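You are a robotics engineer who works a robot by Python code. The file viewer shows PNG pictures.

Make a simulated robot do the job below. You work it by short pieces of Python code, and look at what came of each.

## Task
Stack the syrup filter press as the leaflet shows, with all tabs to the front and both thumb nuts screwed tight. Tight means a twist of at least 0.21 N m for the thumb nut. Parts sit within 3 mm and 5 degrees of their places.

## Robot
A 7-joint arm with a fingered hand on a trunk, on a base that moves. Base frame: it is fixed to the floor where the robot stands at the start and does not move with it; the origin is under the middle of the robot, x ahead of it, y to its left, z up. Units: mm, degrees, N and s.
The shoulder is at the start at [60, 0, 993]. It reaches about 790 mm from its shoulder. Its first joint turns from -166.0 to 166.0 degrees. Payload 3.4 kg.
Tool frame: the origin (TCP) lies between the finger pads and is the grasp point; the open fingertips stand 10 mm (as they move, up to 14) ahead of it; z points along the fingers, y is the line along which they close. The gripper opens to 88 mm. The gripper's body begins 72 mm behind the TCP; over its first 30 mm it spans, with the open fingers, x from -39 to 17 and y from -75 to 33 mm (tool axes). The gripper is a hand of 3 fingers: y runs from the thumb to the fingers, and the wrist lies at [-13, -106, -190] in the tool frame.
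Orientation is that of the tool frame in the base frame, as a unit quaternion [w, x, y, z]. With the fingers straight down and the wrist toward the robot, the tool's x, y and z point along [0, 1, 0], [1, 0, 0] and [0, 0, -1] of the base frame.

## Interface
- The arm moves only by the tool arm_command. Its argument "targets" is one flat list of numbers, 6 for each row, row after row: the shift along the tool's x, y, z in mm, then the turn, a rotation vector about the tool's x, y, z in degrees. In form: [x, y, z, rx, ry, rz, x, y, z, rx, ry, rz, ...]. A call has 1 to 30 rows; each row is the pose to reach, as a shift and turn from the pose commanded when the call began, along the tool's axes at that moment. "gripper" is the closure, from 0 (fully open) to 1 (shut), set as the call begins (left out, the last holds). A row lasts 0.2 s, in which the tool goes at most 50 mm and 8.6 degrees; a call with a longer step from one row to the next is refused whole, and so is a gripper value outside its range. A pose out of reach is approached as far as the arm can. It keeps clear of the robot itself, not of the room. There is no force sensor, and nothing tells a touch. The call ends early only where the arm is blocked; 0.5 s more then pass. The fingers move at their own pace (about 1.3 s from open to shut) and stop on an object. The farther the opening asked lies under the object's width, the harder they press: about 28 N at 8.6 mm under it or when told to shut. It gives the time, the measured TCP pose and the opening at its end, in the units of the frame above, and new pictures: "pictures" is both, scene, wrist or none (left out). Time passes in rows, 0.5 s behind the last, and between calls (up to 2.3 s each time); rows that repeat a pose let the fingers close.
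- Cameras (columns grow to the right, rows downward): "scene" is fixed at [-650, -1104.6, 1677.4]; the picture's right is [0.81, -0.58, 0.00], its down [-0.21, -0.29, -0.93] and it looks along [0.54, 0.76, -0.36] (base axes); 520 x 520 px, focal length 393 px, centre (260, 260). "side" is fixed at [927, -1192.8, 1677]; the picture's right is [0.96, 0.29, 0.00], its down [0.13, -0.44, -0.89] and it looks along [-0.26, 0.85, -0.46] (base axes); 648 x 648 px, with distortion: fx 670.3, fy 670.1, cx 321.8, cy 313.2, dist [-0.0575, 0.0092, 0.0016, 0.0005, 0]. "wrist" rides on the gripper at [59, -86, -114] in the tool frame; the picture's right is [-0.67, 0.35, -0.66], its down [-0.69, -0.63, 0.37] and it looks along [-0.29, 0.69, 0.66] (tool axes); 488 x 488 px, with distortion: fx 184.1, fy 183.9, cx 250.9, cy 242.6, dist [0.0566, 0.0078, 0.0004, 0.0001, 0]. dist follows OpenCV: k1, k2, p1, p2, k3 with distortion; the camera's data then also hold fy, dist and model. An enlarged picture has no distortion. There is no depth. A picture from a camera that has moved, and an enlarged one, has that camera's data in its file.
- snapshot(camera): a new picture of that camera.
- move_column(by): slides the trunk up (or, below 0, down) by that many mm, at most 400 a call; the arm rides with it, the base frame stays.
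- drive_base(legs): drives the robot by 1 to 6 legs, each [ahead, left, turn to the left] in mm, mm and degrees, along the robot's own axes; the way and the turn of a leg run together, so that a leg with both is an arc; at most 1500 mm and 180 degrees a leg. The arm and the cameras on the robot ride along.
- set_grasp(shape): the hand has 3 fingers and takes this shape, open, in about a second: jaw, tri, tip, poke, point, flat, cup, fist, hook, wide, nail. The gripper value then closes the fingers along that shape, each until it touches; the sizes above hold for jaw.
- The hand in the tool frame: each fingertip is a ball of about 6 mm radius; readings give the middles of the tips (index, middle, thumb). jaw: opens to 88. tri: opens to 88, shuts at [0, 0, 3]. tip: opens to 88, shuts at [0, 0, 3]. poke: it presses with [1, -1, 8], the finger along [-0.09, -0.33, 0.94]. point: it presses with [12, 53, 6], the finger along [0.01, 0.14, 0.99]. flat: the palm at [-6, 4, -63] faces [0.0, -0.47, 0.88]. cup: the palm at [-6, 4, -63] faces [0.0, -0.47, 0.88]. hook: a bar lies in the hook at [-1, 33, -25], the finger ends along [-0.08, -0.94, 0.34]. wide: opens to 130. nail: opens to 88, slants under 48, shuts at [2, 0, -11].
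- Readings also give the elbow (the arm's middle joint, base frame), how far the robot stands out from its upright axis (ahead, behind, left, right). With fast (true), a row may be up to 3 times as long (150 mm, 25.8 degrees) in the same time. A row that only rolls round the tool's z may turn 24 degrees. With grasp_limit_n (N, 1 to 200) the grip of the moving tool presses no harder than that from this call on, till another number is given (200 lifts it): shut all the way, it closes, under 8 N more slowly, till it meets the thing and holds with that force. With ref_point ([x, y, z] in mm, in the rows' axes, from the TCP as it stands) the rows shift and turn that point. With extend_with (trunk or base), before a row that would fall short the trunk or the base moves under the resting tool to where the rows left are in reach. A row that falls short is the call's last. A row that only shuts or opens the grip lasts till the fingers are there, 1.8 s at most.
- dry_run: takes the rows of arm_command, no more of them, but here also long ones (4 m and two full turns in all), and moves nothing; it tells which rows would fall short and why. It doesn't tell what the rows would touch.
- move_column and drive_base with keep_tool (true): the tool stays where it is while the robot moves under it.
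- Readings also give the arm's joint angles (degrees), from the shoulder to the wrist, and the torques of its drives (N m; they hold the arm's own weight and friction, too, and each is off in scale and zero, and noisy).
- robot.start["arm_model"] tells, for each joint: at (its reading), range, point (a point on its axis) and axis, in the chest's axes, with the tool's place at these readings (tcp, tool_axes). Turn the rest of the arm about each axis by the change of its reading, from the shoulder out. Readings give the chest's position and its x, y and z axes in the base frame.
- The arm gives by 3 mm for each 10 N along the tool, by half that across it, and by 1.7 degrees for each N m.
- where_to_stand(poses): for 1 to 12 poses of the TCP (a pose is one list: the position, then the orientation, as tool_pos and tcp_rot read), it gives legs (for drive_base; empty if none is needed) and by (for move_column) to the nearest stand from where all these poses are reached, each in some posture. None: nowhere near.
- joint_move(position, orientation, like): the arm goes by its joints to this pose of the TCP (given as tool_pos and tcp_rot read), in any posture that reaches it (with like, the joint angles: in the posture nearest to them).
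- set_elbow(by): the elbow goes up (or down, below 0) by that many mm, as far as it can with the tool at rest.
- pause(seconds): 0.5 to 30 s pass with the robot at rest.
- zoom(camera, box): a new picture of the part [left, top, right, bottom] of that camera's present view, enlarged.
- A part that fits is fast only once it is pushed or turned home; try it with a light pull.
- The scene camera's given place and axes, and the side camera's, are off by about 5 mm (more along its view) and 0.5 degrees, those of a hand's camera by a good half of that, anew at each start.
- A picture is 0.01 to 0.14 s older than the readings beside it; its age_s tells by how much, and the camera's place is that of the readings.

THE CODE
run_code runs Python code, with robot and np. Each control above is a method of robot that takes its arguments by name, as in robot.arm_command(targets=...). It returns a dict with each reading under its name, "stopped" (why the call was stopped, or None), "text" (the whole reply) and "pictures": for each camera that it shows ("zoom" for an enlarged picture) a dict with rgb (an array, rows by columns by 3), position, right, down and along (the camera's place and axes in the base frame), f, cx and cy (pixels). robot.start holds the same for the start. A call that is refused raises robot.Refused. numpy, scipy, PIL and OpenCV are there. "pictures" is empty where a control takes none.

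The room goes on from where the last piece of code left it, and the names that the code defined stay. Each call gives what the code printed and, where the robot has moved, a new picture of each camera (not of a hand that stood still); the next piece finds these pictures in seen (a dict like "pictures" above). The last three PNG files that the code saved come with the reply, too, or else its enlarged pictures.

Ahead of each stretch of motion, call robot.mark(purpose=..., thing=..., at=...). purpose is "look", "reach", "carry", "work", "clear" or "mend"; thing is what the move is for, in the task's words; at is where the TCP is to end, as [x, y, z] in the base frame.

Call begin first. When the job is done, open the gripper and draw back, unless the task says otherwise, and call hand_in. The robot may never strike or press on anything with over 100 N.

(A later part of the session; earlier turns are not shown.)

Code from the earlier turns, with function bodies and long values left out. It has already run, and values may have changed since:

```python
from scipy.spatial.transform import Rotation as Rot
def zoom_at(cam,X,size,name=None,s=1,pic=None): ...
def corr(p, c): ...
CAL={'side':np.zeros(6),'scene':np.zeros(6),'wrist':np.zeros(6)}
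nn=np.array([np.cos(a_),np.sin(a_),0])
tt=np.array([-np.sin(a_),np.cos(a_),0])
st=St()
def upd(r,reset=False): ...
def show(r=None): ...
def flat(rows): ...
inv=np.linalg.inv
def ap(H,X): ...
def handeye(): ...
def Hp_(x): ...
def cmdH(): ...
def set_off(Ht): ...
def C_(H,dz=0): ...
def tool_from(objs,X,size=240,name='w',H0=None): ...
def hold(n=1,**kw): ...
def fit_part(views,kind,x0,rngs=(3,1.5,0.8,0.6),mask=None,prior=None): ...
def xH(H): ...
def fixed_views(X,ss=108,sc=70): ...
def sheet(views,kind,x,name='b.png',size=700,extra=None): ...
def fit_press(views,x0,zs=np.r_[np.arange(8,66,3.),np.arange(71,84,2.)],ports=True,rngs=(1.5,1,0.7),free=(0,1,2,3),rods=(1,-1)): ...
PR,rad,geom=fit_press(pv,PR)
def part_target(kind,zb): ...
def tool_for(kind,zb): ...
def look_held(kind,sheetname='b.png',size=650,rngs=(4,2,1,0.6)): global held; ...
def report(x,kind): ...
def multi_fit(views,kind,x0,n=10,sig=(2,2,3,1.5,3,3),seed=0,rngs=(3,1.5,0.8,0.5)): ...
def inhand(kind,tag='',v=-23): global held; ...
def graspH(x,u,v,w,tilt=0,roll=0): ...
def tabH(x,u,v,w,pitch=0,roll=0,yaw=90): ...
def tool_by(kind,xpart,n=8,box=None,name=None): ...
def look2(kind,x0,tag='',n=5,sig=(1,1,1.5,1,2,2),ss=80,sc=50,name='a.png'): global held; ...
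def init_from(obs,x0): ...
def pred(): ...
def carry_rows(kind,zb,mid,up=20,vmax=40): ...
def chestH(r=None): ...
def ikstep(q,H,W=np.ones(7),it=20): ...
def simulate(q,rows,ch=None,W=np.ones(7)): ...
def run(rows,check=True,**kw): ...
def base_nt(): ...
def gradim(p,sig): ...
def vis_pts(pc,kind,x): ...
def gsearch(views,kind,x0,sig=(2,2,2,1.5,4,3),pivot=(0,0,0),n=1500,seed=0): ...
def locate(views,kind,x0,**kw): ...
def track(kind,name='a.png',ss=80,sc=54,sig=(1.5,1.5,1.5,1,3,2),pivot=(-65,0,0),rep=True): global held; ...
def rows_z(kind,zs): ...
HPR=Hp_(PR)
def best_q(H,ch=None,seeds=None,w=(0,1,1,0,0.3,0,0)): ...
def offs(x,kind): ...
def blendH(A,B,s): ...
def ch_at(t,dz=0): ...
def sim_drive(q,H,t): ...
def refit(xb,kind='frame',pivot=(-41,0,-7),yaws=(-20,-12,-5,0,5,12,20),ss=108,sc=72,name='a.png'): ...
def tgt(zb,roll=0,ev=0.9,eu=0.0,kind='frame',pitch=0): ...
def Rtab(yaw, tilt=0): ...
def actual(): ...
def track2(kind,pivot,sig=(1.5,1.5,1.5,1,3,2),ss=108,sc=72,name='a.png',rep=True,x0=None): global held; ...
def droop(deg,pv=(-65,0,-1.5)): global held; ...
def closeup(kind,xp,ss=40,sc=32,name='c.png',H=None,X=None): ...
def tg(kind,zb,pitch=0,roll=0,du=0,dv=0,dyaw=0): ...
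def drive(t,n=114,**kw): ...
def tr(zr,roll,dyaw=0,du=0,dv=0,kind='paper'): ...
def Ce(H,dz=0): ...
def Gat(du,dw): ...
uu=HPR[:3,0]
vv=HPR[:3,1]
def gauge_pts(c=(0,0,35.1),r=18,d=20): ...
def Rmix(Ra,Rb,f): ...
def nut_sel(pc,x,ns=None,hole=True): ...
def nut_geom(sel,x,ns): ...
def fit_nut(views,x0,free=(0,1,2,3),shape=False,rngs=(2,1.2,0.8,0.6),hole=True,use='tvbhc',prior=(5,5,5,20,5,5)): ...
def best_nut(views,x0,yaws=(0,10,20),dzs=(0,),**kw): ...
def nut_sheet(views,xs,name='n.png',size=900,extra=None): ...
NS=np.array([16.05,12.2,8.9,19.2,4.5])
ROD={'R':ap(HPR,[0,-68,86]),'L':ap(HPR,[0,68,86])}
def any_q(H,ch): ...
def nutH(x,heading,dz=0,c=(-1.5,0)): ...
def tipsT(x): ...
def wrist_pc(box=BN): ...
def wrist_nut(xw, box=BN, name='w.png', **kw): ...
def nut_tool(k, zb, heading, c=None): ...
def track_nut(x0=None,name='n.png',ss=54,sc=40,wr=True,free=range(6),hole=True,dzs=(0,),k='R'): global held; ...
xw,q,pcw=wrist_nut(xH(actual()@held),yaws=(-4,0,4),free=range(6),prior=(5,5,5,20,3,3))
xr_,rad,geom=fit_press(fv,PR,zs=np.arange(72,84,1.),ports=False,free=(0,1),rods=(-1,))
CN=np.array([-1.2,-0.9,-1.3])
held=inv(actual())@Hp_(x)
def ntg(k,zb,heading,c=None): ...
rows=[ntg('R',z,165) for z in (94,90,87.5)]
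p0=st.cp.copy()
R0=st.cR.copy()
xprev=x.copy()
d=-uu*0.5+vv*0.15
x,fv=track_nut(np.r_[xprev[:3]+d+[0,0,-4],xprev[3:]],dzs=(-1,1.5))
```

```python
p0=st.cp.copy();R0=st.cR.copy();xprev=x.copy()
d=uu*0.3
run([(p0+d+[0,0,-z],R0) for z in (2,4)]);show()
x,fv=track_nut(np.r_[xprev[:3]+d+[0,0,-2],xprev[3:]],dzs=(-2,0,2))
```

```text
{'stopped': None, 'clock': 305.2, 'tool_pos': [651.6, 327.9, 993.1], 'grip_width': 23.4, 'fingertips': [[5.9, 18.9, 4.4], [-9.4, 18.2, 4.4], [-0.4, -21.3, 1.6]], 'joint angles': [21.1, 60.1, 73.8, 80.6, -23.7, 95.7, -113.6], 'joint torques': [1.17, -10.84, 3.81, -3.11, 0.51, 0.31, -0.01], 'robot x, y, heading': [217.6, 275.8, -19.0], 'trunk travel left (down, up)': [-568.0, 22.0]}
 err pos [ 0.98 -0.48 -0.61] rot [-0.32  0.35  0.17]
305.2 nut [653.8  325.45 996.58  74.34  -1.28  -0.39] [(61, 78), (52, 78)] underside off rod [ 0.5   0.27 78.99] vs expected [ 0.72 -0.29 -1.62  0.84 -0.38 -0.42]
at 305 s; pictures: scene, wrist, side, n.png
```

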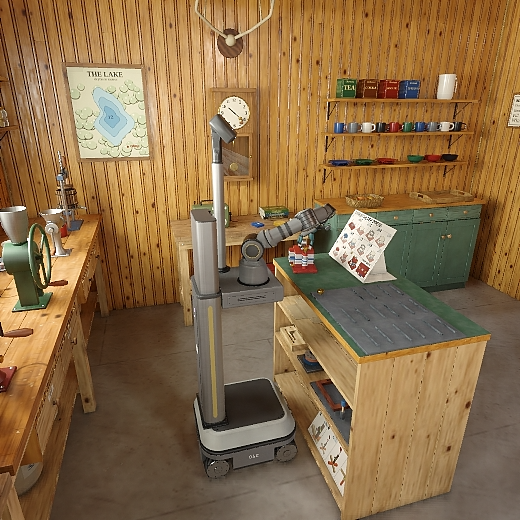

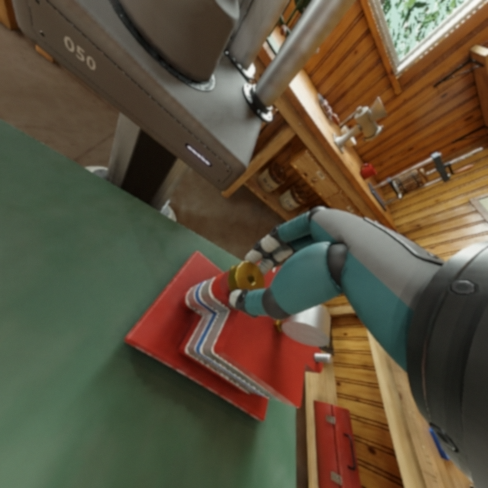

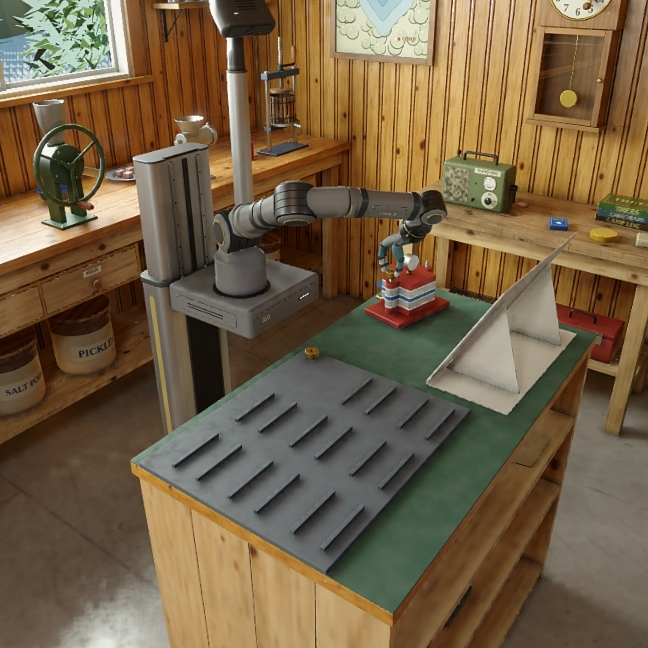

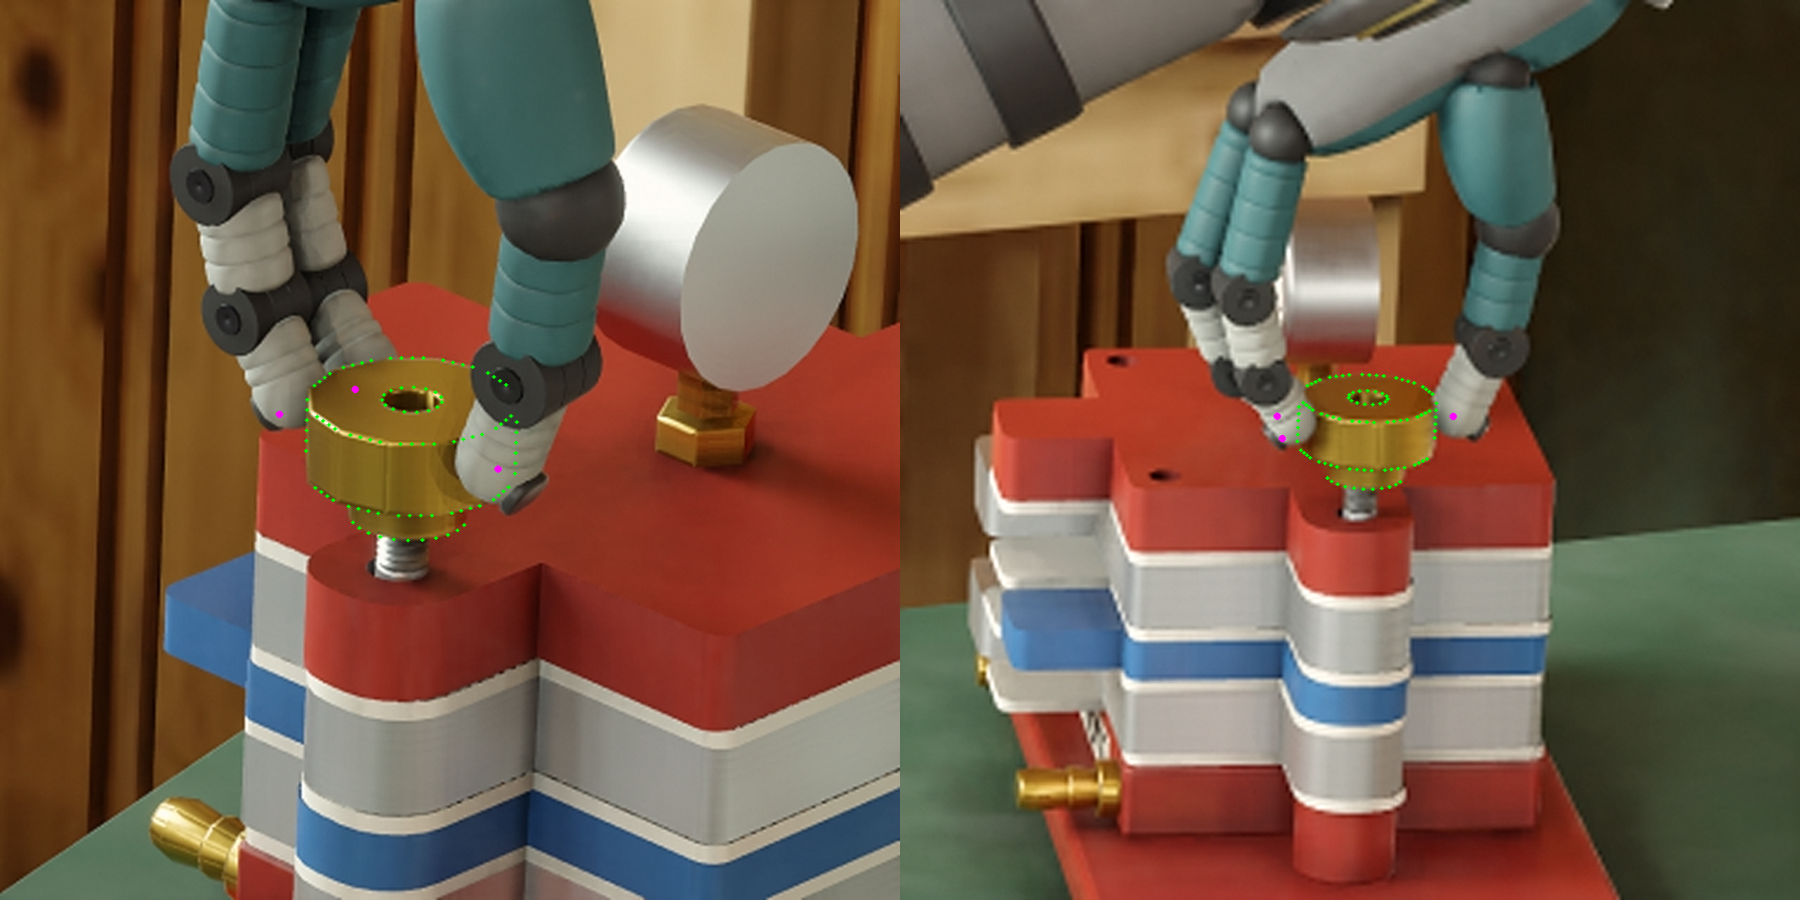

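```python
p0=st.cp.copy();R0=st.cR.copy();xprev=x.copy()
d=-uu*0.2
run([(p0+d+[0,0,-z],R0) for z in (2.5,5)]);show()
x,fv=track_nut(np.r_[xprev[:3]+d+[0,0,-3],xprev[3:]],dzs=(-2,0,2))
```

```text
{'stopped': None, 'clock': 305.9, 'tool_pos': [651.2, 328.6, 990.4], 'grip_width': 23.9, 'fingertips': [[5.9, 18.9, 4.4], [-9.5, 18.8, 4.3], [-0.2, -20.0, 2.8]], 'joint angles': [21.3, 60.4, 73.6, 81.1, -23.9, 95.1, -113.8], 'joint torques': [1.25, -10.21, 3.45, -2.95, 0.19, 0.25, -0.05], 'robot x, y, heading': [217.6, 275.8, -19.0], 'trunk travel left (down, up)': [-568.0, 22.0]}
 err pos [0.75 0.11 1.69] rot [-0.32  0.35  0.07]
305.9 nut [653.51 326.02 992.37  75.28  -0.81   0.09] [(59, 78), (52, 78)] underside off rod [-0.16  0.4  74.78] vs expected [-0.12  0.46 -1.21  0.94  0.47  0.49]
at 306 s; pictures: scene, wrist, side, n.png
```

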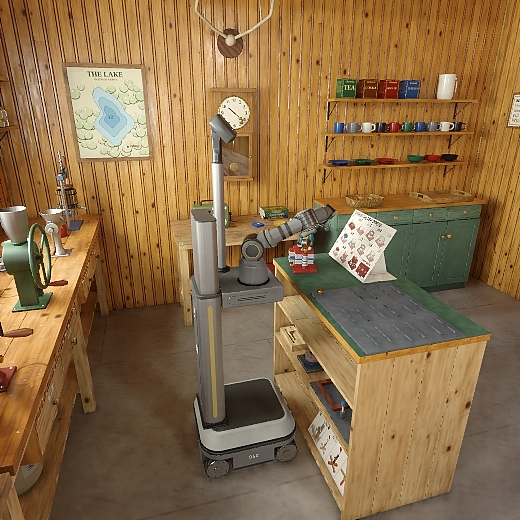

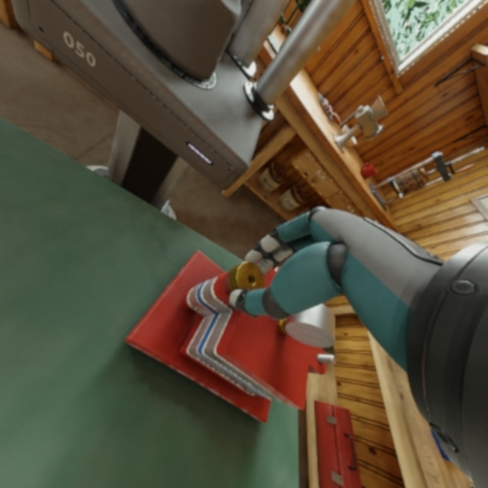

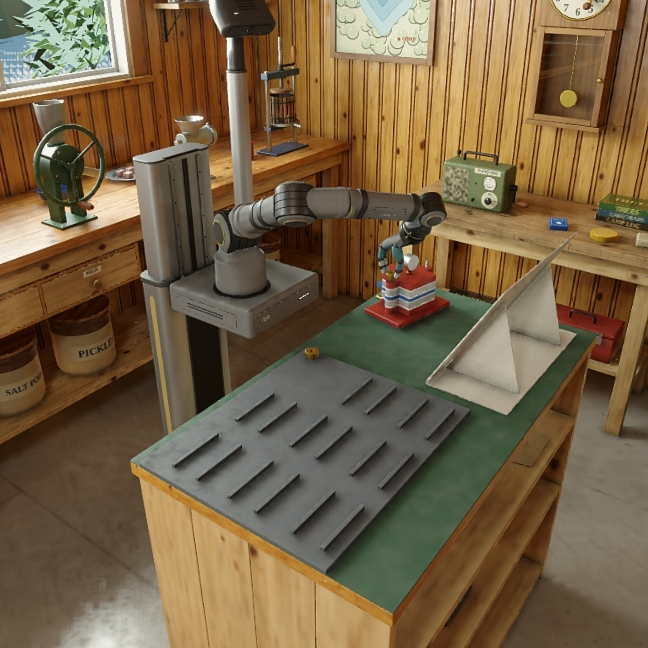

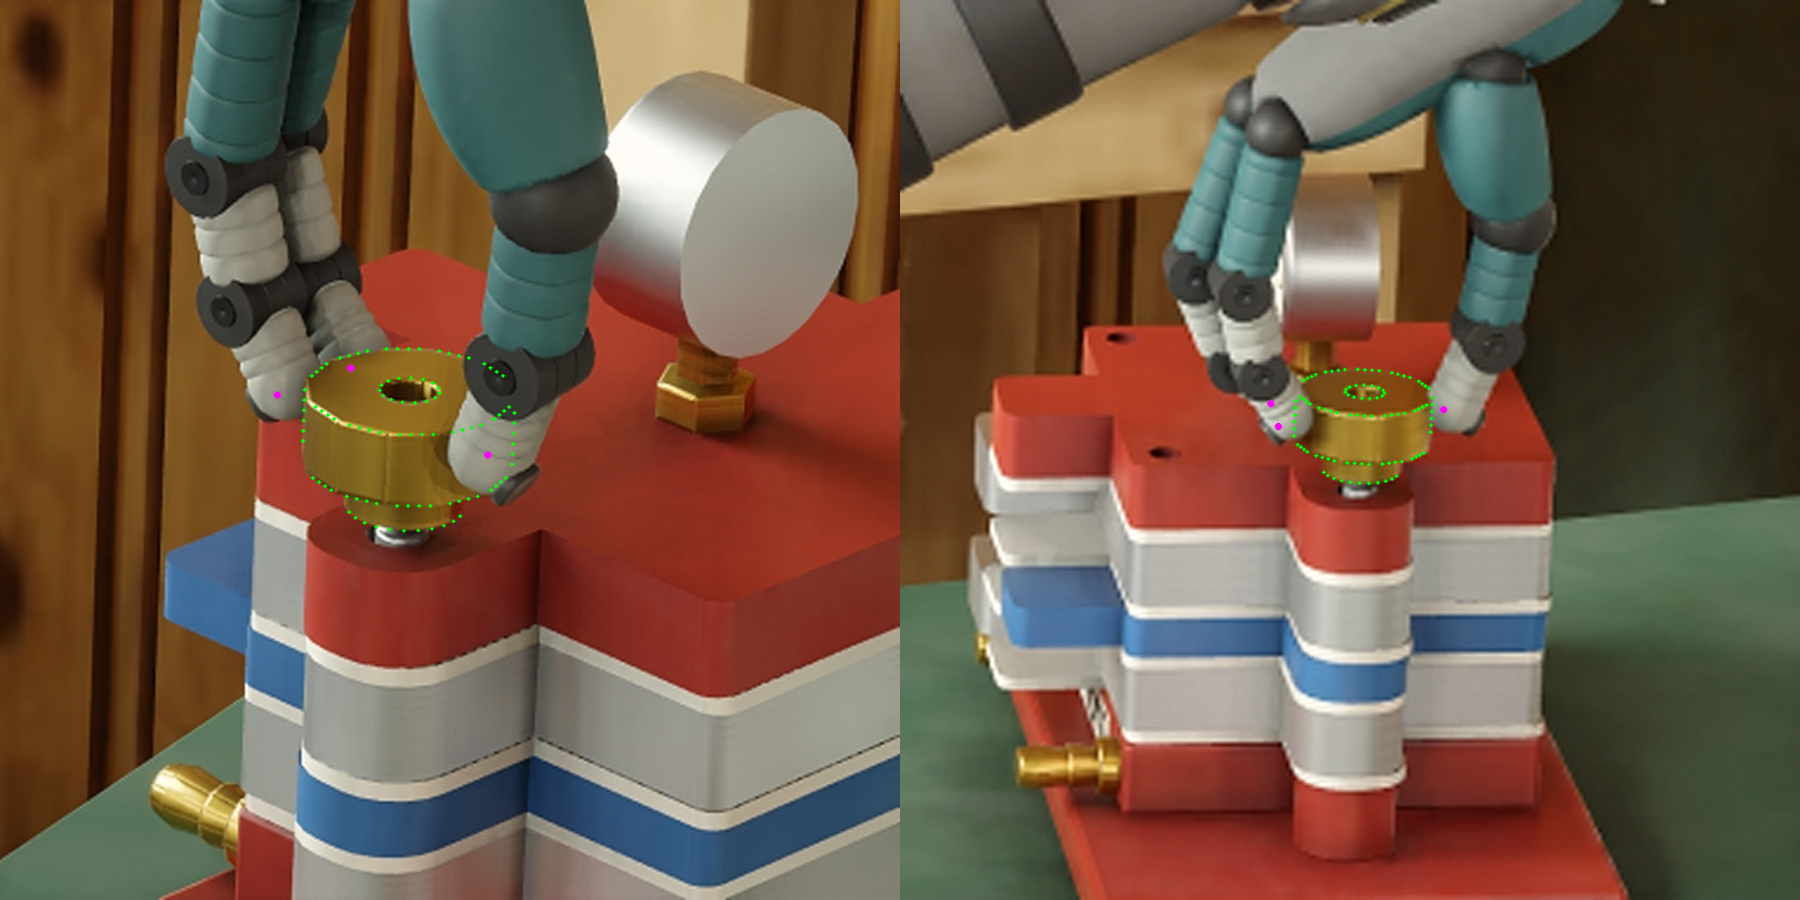

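```python
def roll(angs,dz=0,c=None,dry_=False,**kw):
    # cumulative clockwise turns (deg) about the nut's axis; dz: descent made in the first row
    c=np.r_[CN[:2],0] if c is None else np.r_[c[:2],0]
    t=[];rows=[]
    for a in angs:
        t+=[0.,0.,float(dz),0.,0.,float(a)];Rz=Rot.from_euler('z',a,degrees=True).as_matrix()
        rows.append((st.cp+st.cR@(c-Rz@c+[0,0,dz]),st.cR@Rz))
    tx=robot.dry_run(targets=flat(rows))['text'] if max(abs(np.array(angs)))<179 else robot.dry_run(targets=t)['text']
    if 'every row is in reach' not in tx: raise RuntimeError(tx)
    if dry_: return rows
    r=robot.arm_command(targets=t,ref_point=[float(v) for v in c],**kw)
    st.cp,st.cR=rows[-1];upd(r)
    if r['stopped'] or 'out of reach' in r['text']: print(r['text']);upd(r,True)
    return r
def heading(R=None):
    y=(st.cR if R is None else R)[:,1];return np.degrees(np.arctan2(y@tt,y@nn))
robot.mark(purpose='work',thing='thumb nut 1',at=[float(v) for v in st.cp+[0,0,-5]])
xprev=x.copy()
roll([2,10,22,36,50,64,78,90],dz=2.0);show();print(heading(),heading(st.R))
x,fv=track_nut(np.r_[xprev[:3]+[0,0,-1],xprev[3:]],dzs=(-1,1))
```

```text
{'stopped': None, 'clock': 308.0, 'tool_pos': [652.0, 329.8, 986.6], 'grip_width': 24.1, 'fingertips': [[5.4, 19.8, 4.0], [-9.5, 18.8, 4.3], [-0.2, -20.0, 2.8]], 'joint angles': [56.1, 30.1, 80.9, 122.2, 1.7, 30.4, -58.4], 'joint torques': [1.78, -5.0, 1.55, -5.36, -0.2, -0.73, -0.13], 'robot x, y, heading': [217.6, 275.8, -19.0], 'trunk travel left (down, up)': [-568.0, 22.0]}
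 err pos [ 0.6  -0.6  -0.12] rot [-0.09  0.42 -0.33]
75.12303334258823 74.78925380657208
308.0 nut [653.45 325.64 992.34  88.8   -0.63   0.55] [(59, 82), (45, 82)] underside off rod [-0.16 -0.12 74.75] vs expected [-0.06 -0.38  0.97 13.52  0.18  0.46]
at 308 s; pictures: scene, wrist, side, n.png
```

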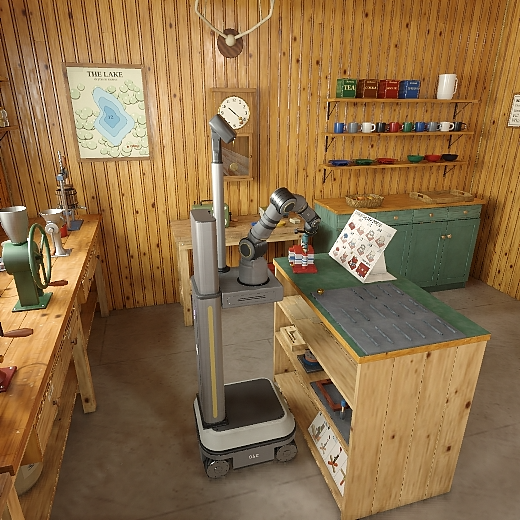

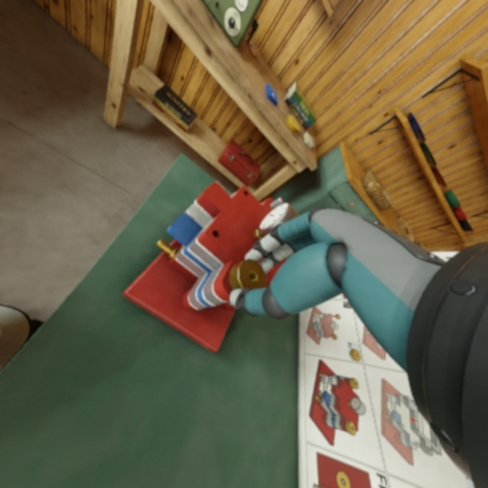

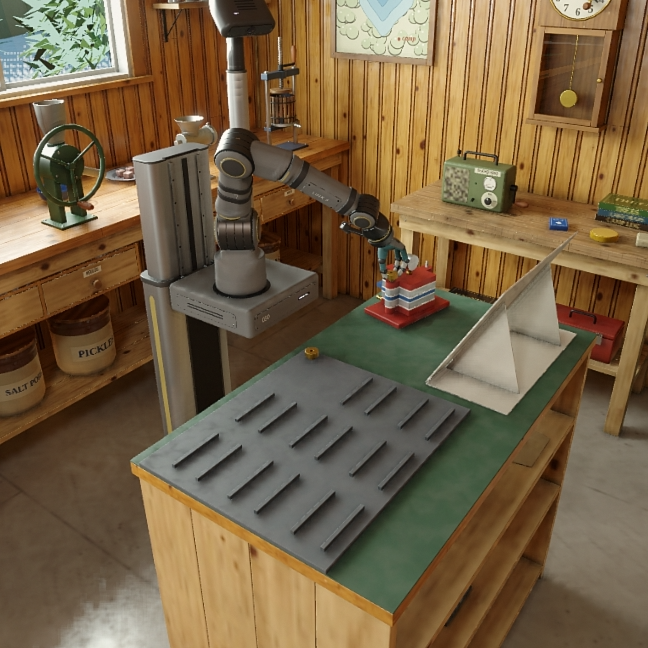

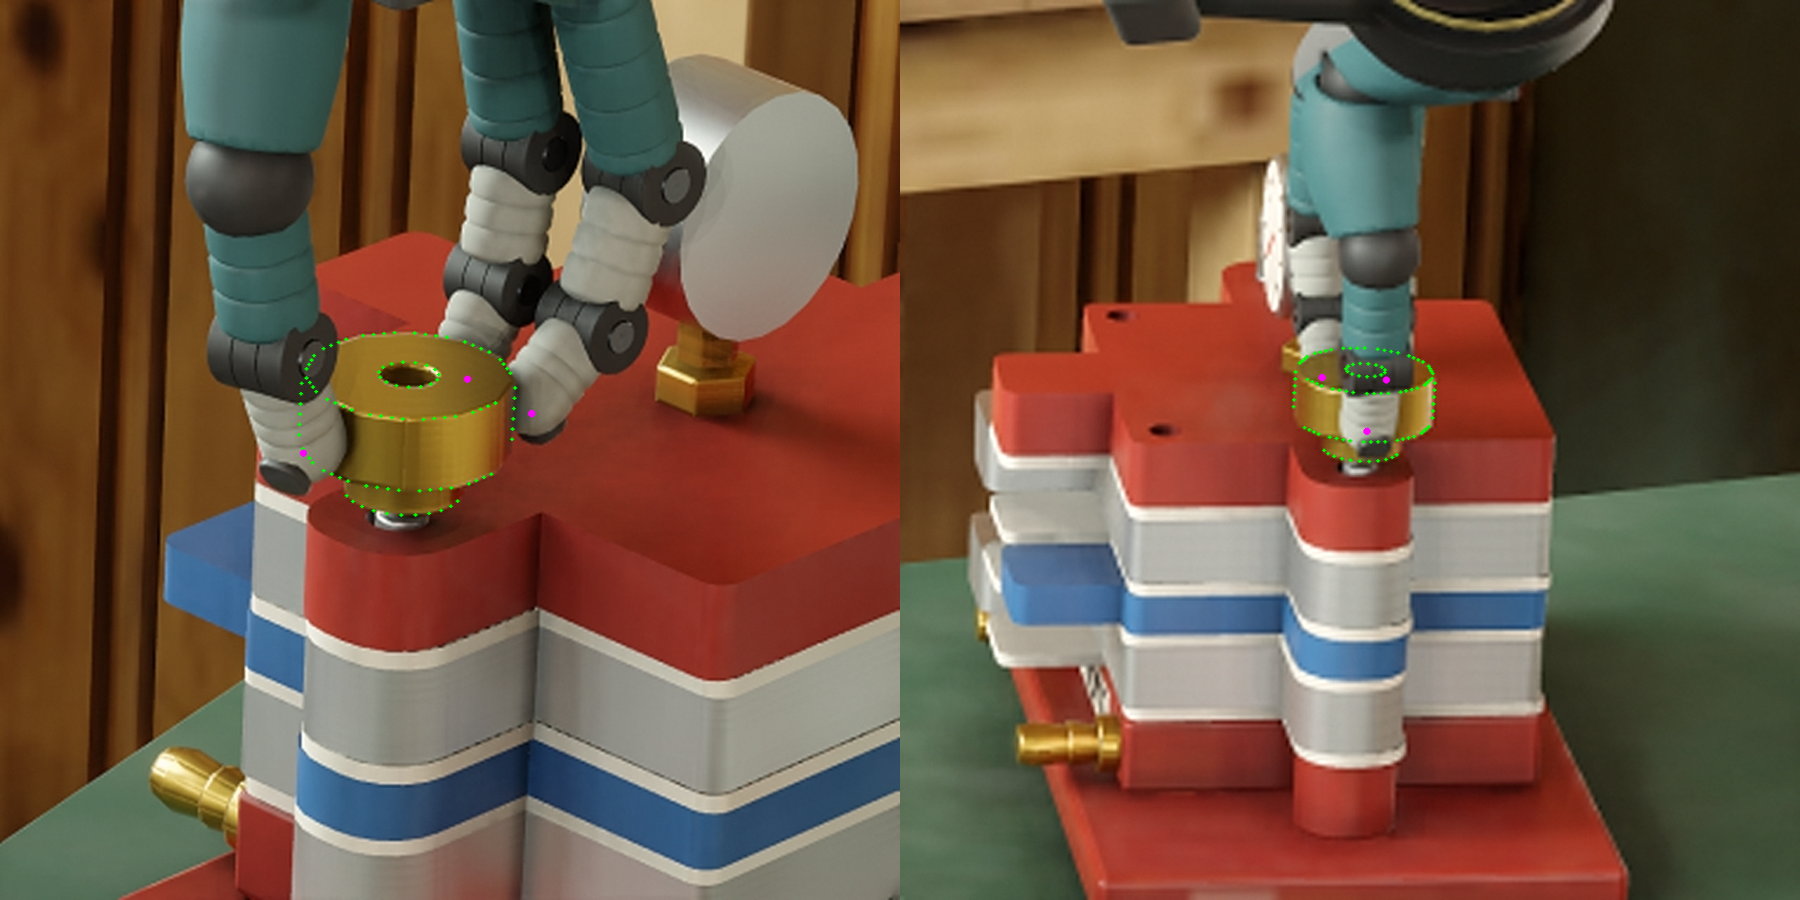

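```python
xw,q,pcw=wrist_nut(x,yaws=(-10,0,10),free=(0,1,2,3));print('wrist',xw,q,tipsT(xw))
def hand_yaw(): 
    y=st.R[:,1];return np.degrees(np.arctan2(y[1],y[0]))
print('nut yaw in hand',(xw[3]-hand_yaw())%30,'before',(75-(165-19.34))%30)
fz=[zoom_at('side',ROD['R']+[0,0,-8],36)];fz=[corr(fz[0],CAL['side'])]
nut_sheet(fz,[],'n.png',900)
```

```text
wrist [652.12 326.25 991.65  84.62  -0.63   0.55] [(53, 71)] [-0.5  -0.44 -4.32]
nut yaw in hand 29.170086908404294 before 19.340000000000003
at 308 s; pictures: w.png, n.png
```

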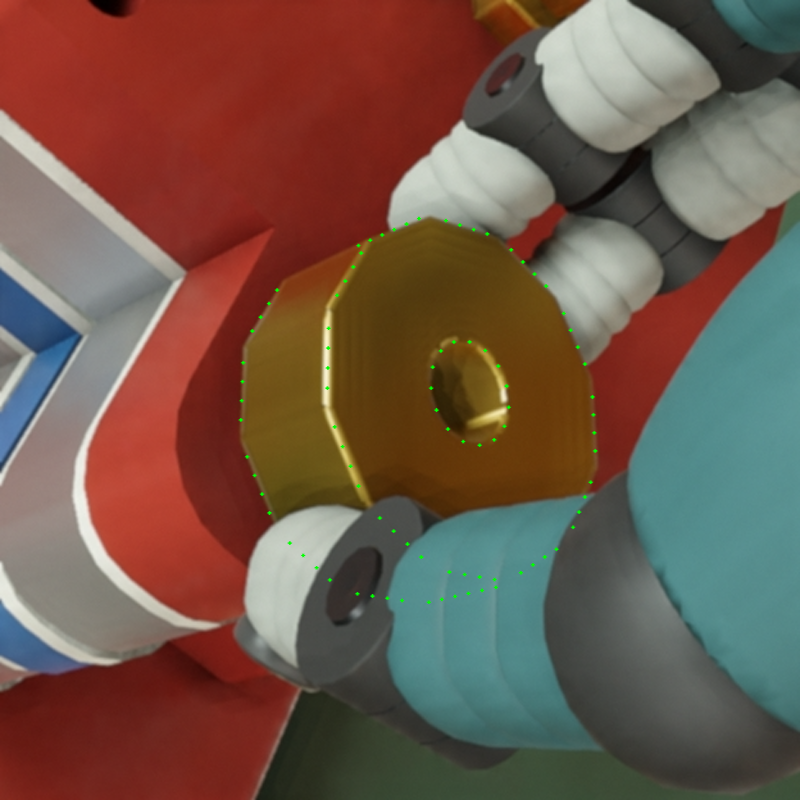

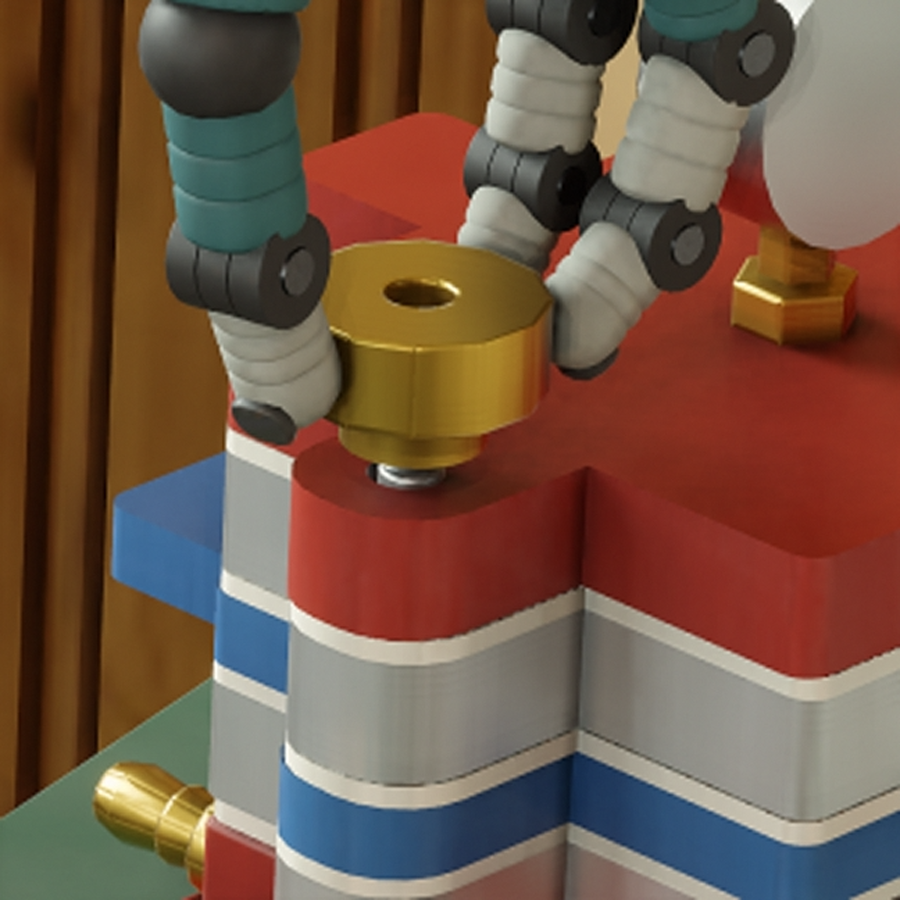

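```python
xprev=x.copy()
roll(np.cumsum([8,10,10,9,8,8,8,9,11,14,18,20,20,17,10]));show();print(heading(),heading(st.R))
x,fv=track_nut(np.r_[xprev[:3]+[0,0,-1],xprev[3:]],dzs=(-1,1))
xw,q,pcw=wrist_nut(x,yaws=(-10,0,10),free=(0,1,2,3));print('wrist',xw,q,tipsT(xw),(xw[3]-hand_yaw())%30)
```

```text
{'stopped': None, 'clock': 311.5, 'tool_pos': [652.6, 327.1, 986.3], 'grip_width': 23.7, 'fingertips': [[4.7, 18.3, 3.0], [-8.6, 17.1, 3.5], [-2.0, -23.6, 2.4]], 'joint angles': [101.5, -45.7, 124.1, 86.0, 8.3, 90.7, 127.2], 'joint torques': [2.1, 10.9, -2.59, -3.73, -1.07, 0.45, 0.19], 'robot x, y, heading': [217.6, 275.8, -19.0], 'trunk travel left (down, up)': [-568.0, 22.0]}
 err pos [ 0.22 -0.46 -0.42] rot [-0.34  0.37  0.03]
-104.87696665741177 -104.84870415002621
311.5 nut [653.45 325.79 991.78  90.28  -0.82   0.62] [(64, 82), (29, 82)] underside off rod [-0.3   0.04 74.19] vs expected [-0.    0.15  0.44  1.48 -0.19  0.07]
wrist [653.25 326.38 989.7   85.31  -0.82   0.62] [(47, 67)] [-0.65 -2.18 -2.67] 29.493834072830907
at 311 s; pictures: scene, wrist, side, n.png, w.png
```

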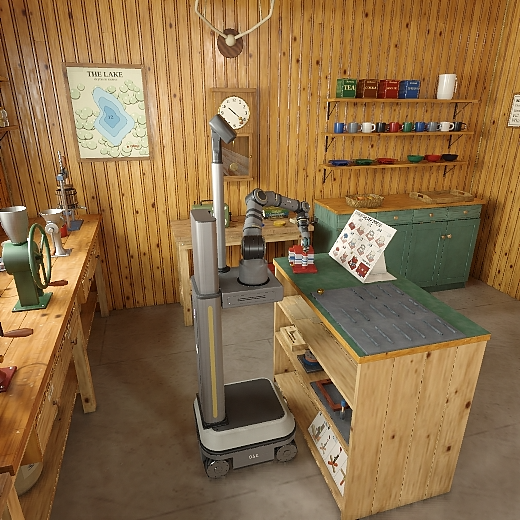

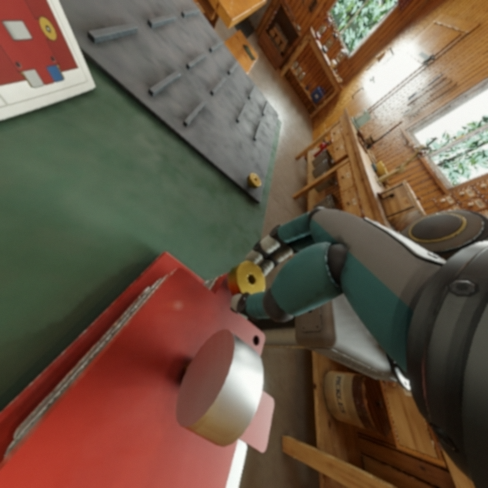

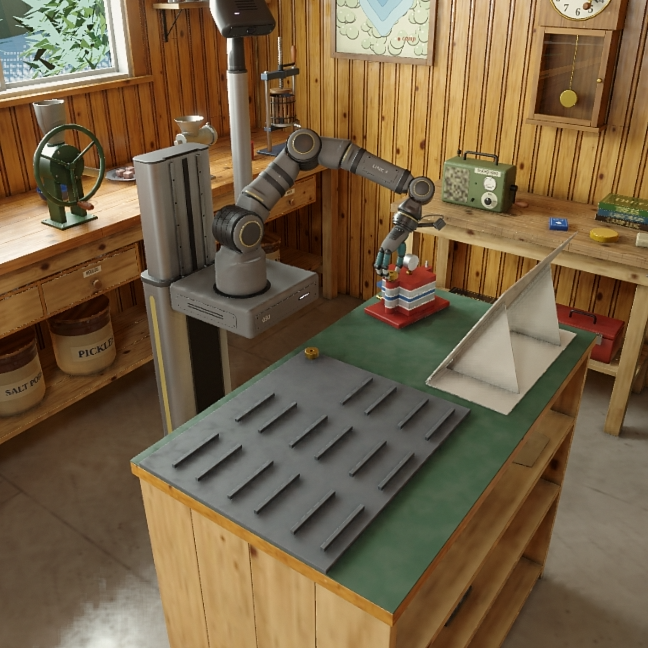

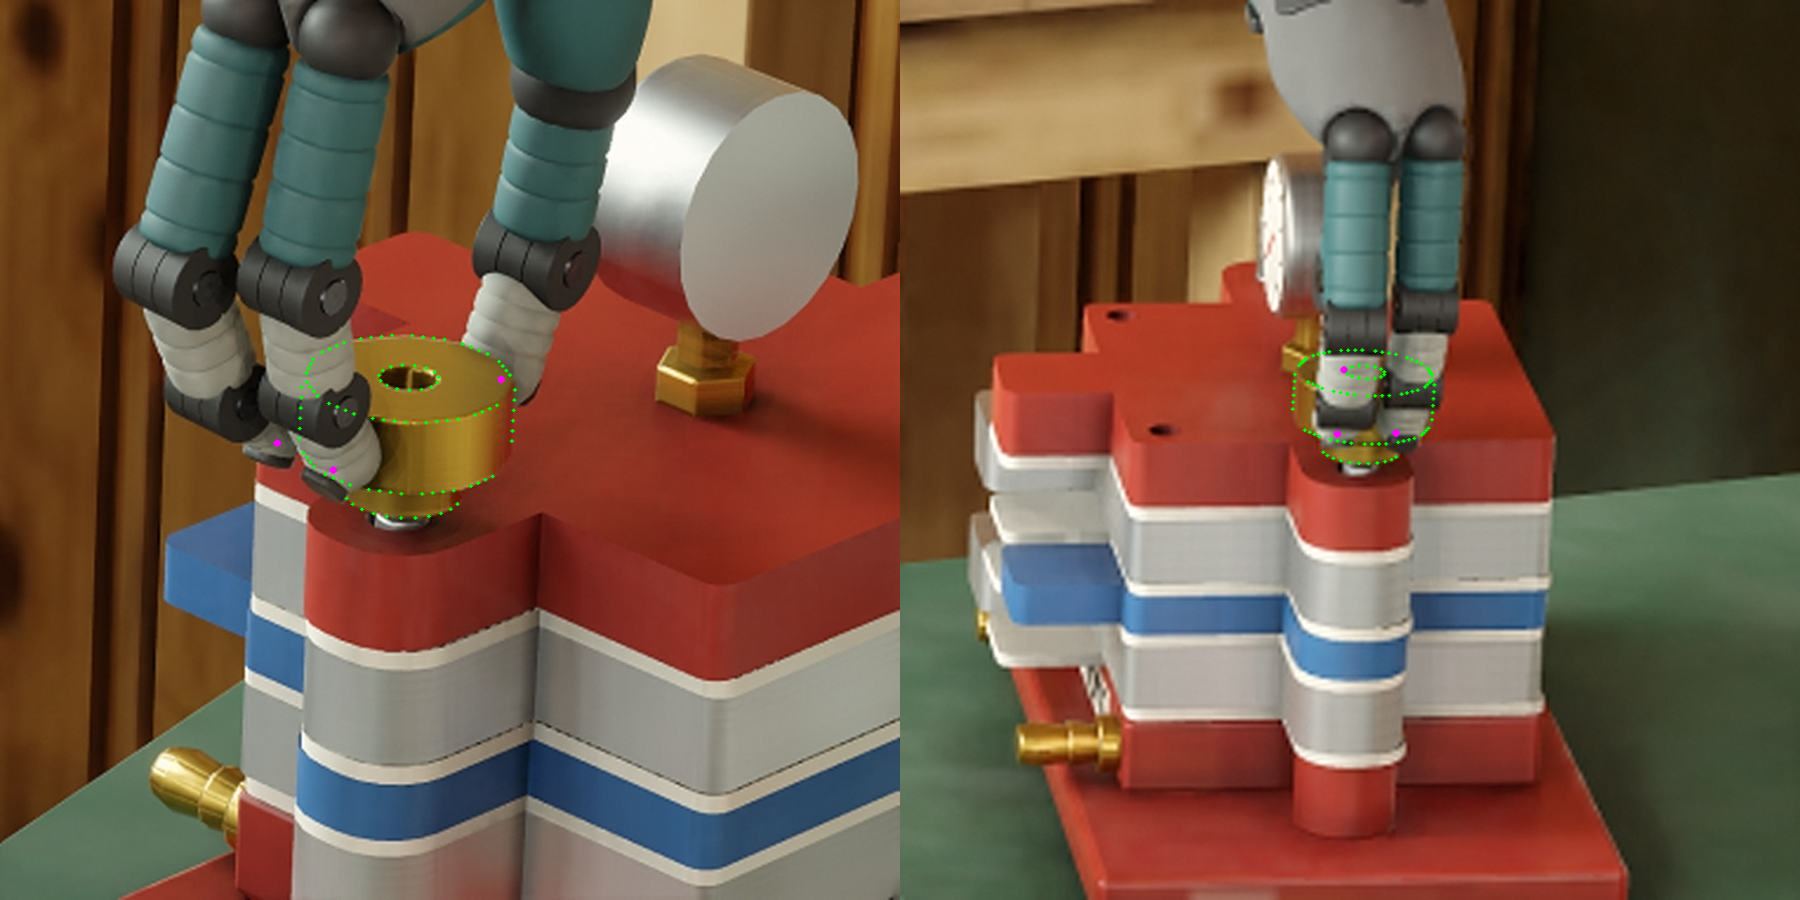

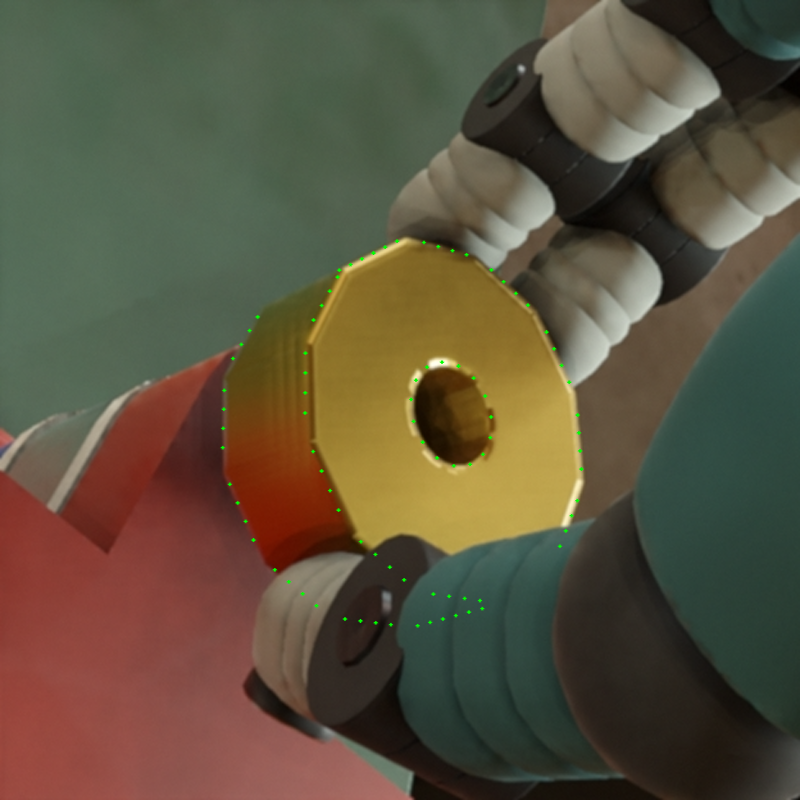

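```python
def steps(h0,h1,az,vmax,vmin,acc=9):
    # cumulative clockwise angles from heading h0 to h1, slower near heading az
    s=np.sign(h0-h1);L=abs(h0-h1);out=[];a=0;v=0
    while a<L-1e-6:
        h=h0-s*(a+v/2);lim=vmin+(vmax-vmin)*min(1,max(0,(abs(h-az)-12)/45))
        v=min(lim,v+acc,max(acc*0.8,np.sqrt(2*acc*(L-a))-acc/2));a+=v;out.append(a)
    return s*np.array(out)*L/out[-1]
def hd():
    h=heading();return h if h>-150 else h+360
def back(h1,az,dz,g=0.52):
    return roll(np.r_[0,steps(hd(),h1,az,22,12)],dz=dz,gripper=g)
def turn(h1,az,F=10,g=0.72,vmax=20,vmin=10):
    return roll(np.r_[0,steps(hd(),h1,az,vmax,vmin)],gripper=g,grasp_limit_n=F)
def look(k='R',dz=-1,name='n.png'):
    global x
    x0=np.r_[ROD[k][:2],x[2]+dz,x[3],0,0]
    x,fv=track_nut(x0,dzs=(-0.7,0.7),free=(0,1,2,3),k=k,name=name)
    xw,q,pcw=wrist_nut(x,yaws=(-10,0,10),free=(0,1,2,3));print('wrist',q,tipsT(xw),'in hand',(xw[3]-hand_yaw())%30)
print(steps(-105,175,30,22,12).round(),steps(175,-115,30,20,10).round())
back(175,30,0.0);show();look(dz=0)
```

```text
[  -9.  -27.  -49.  -70.  -91. -108. -121. -133. -145. -158. -174. -194. -215. -237. -259. -273. -280.] [  9.  26.  46.  65.  85. 103. 117. 128. 138. 147. 157. 169. 183. 201. 221. 240. 260. 276. 283. 290.]
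{'stopped': None, 'clock': 316.3, 'tool_pos': [650.6, 329.2, 987.1], 'grip_width': 42.1, 'fingertips': [[5.7, 27.2, 3.1], [-9.6, 27.2, 2.5], [0.2, -28.0, 2.8]], 'joint angles': [19.7, 76.2, 89.8, 78.0, -41.9, 107.6, -110.0], 'joint torques': [0.59, -11.04, 4.47, -1.83, 0.56, 0.32, -0.02], 'robot x, y, heading': [217.6, 275.8, -19.0], 'trunk travel left (down, up)': [-568.0, 22.0]}
 err pos [0.03 0.94 0.39] rot [-0.13  0.72 -0.15]
316.3 nut [653.39 325.66 991.84  84.42   0.     0.  ] [(68, 86), (46, 82)] underside off rod [ 0.04 -0.22 74.25] vs expected [ 0.01 -0.07  0.06 -5.86  0.    0.  ]
wrist [(57, 67)] [-1.89 -1.12 -3.01] in hand 23.782474576856828
at 316 s; pictures: scene, wrist, side, n.png, w.png
```

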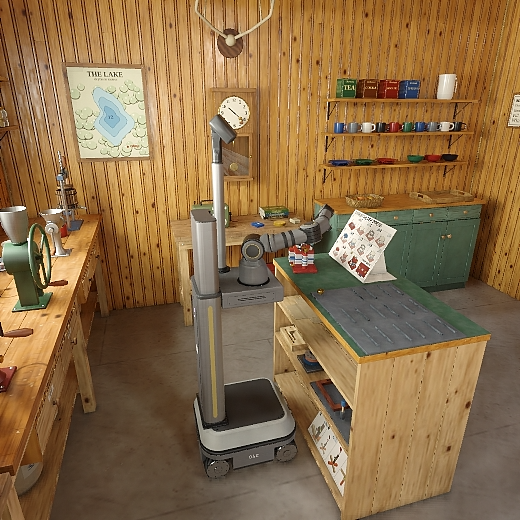

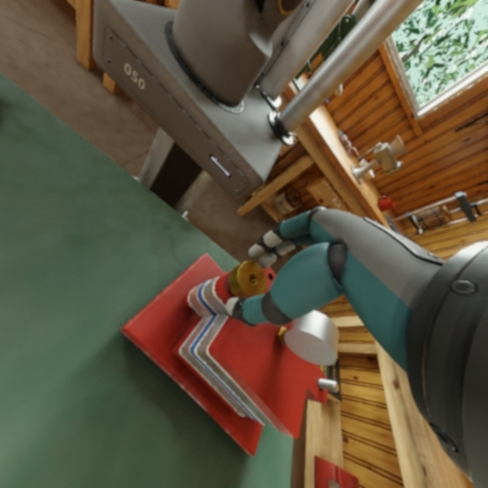

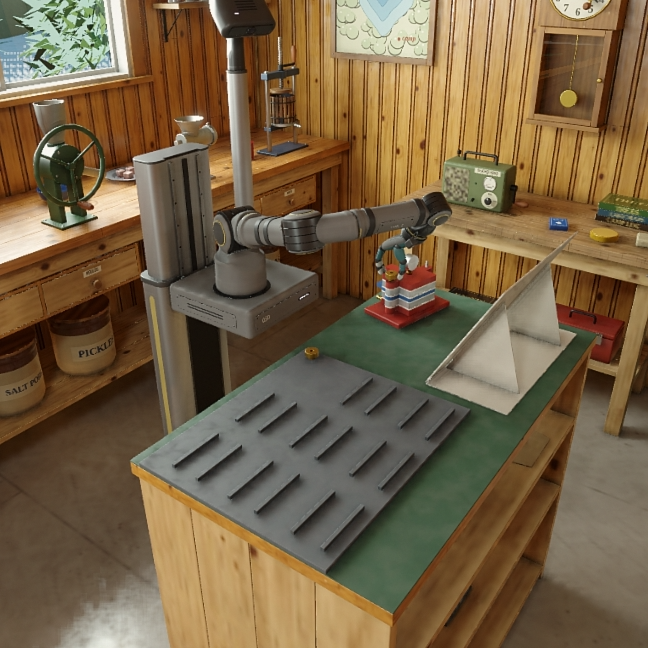

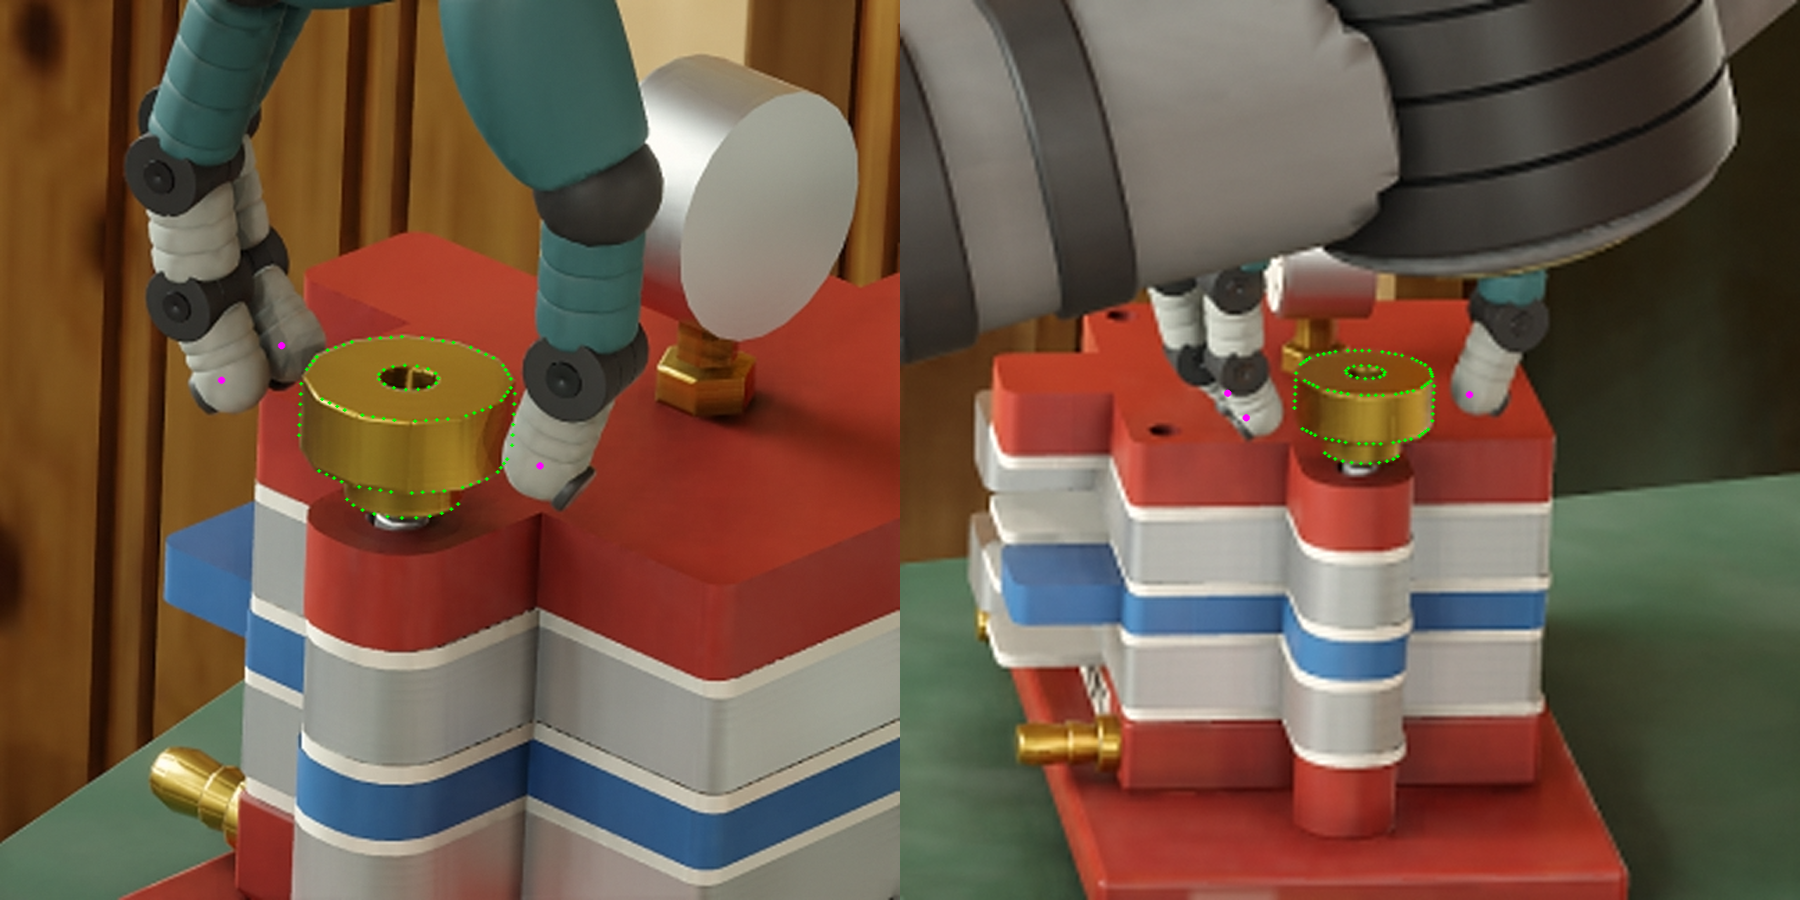

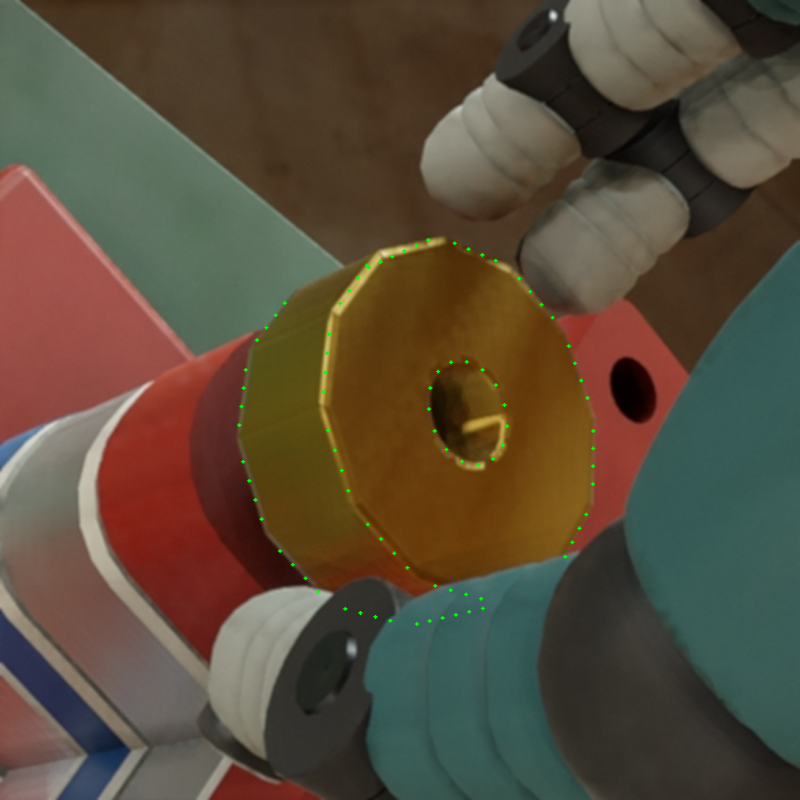

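```python
def turn(h1,az,F=10,g=0.72,vmax=20,vmin=10,dz=0.4):
    return roll(np.r_[0,steps(hd(),h1,az,vmax,vmin)],dz=dz,gripper=g,grasp_limit_n=F)
turn(-115,30);show();look()
```

```text
{'stopped': None, 'clock': 321.7, 'tool_pos': [653.3, 328.2, 986.6], 'grip_width': 24.6, 'fingertips': [[5.0, 17.1, 2.0], [-9.3, 18.2, 3.2], [-1.7, -21.4, 3.1]], 'joint angles': [105.0, -48.2, 124.2, 82.3, 13.1, 96.0, 133.5], 'joint torques': [1.27, 12.04, -2.64, -3.03, -0.94, 0.5, 0.15], 'robot x, y, heading': [217.6, 275.8, -19.0], 'trunk travel left (down, up)': [-568.0, 22.0]}
 err pos [1.18 0.7  0.28] rot [-0.4   0.28 -0.22]
321.7 nut [653.43 326.27 990.62  94.74   0.     0.  ] [(57, 78), (32, 82)] underside off rod [-0.25  0.31 73.03] vs expected [ 0.04  0.54 -0.22 10.32  0.    0.  ]
wrist [(48, 71)] [-0.52 -2.75 -3.8 ] in hand 1.7459862234555885
at 322 s; pictures: scene, wrist, side, n.png, w.png
```

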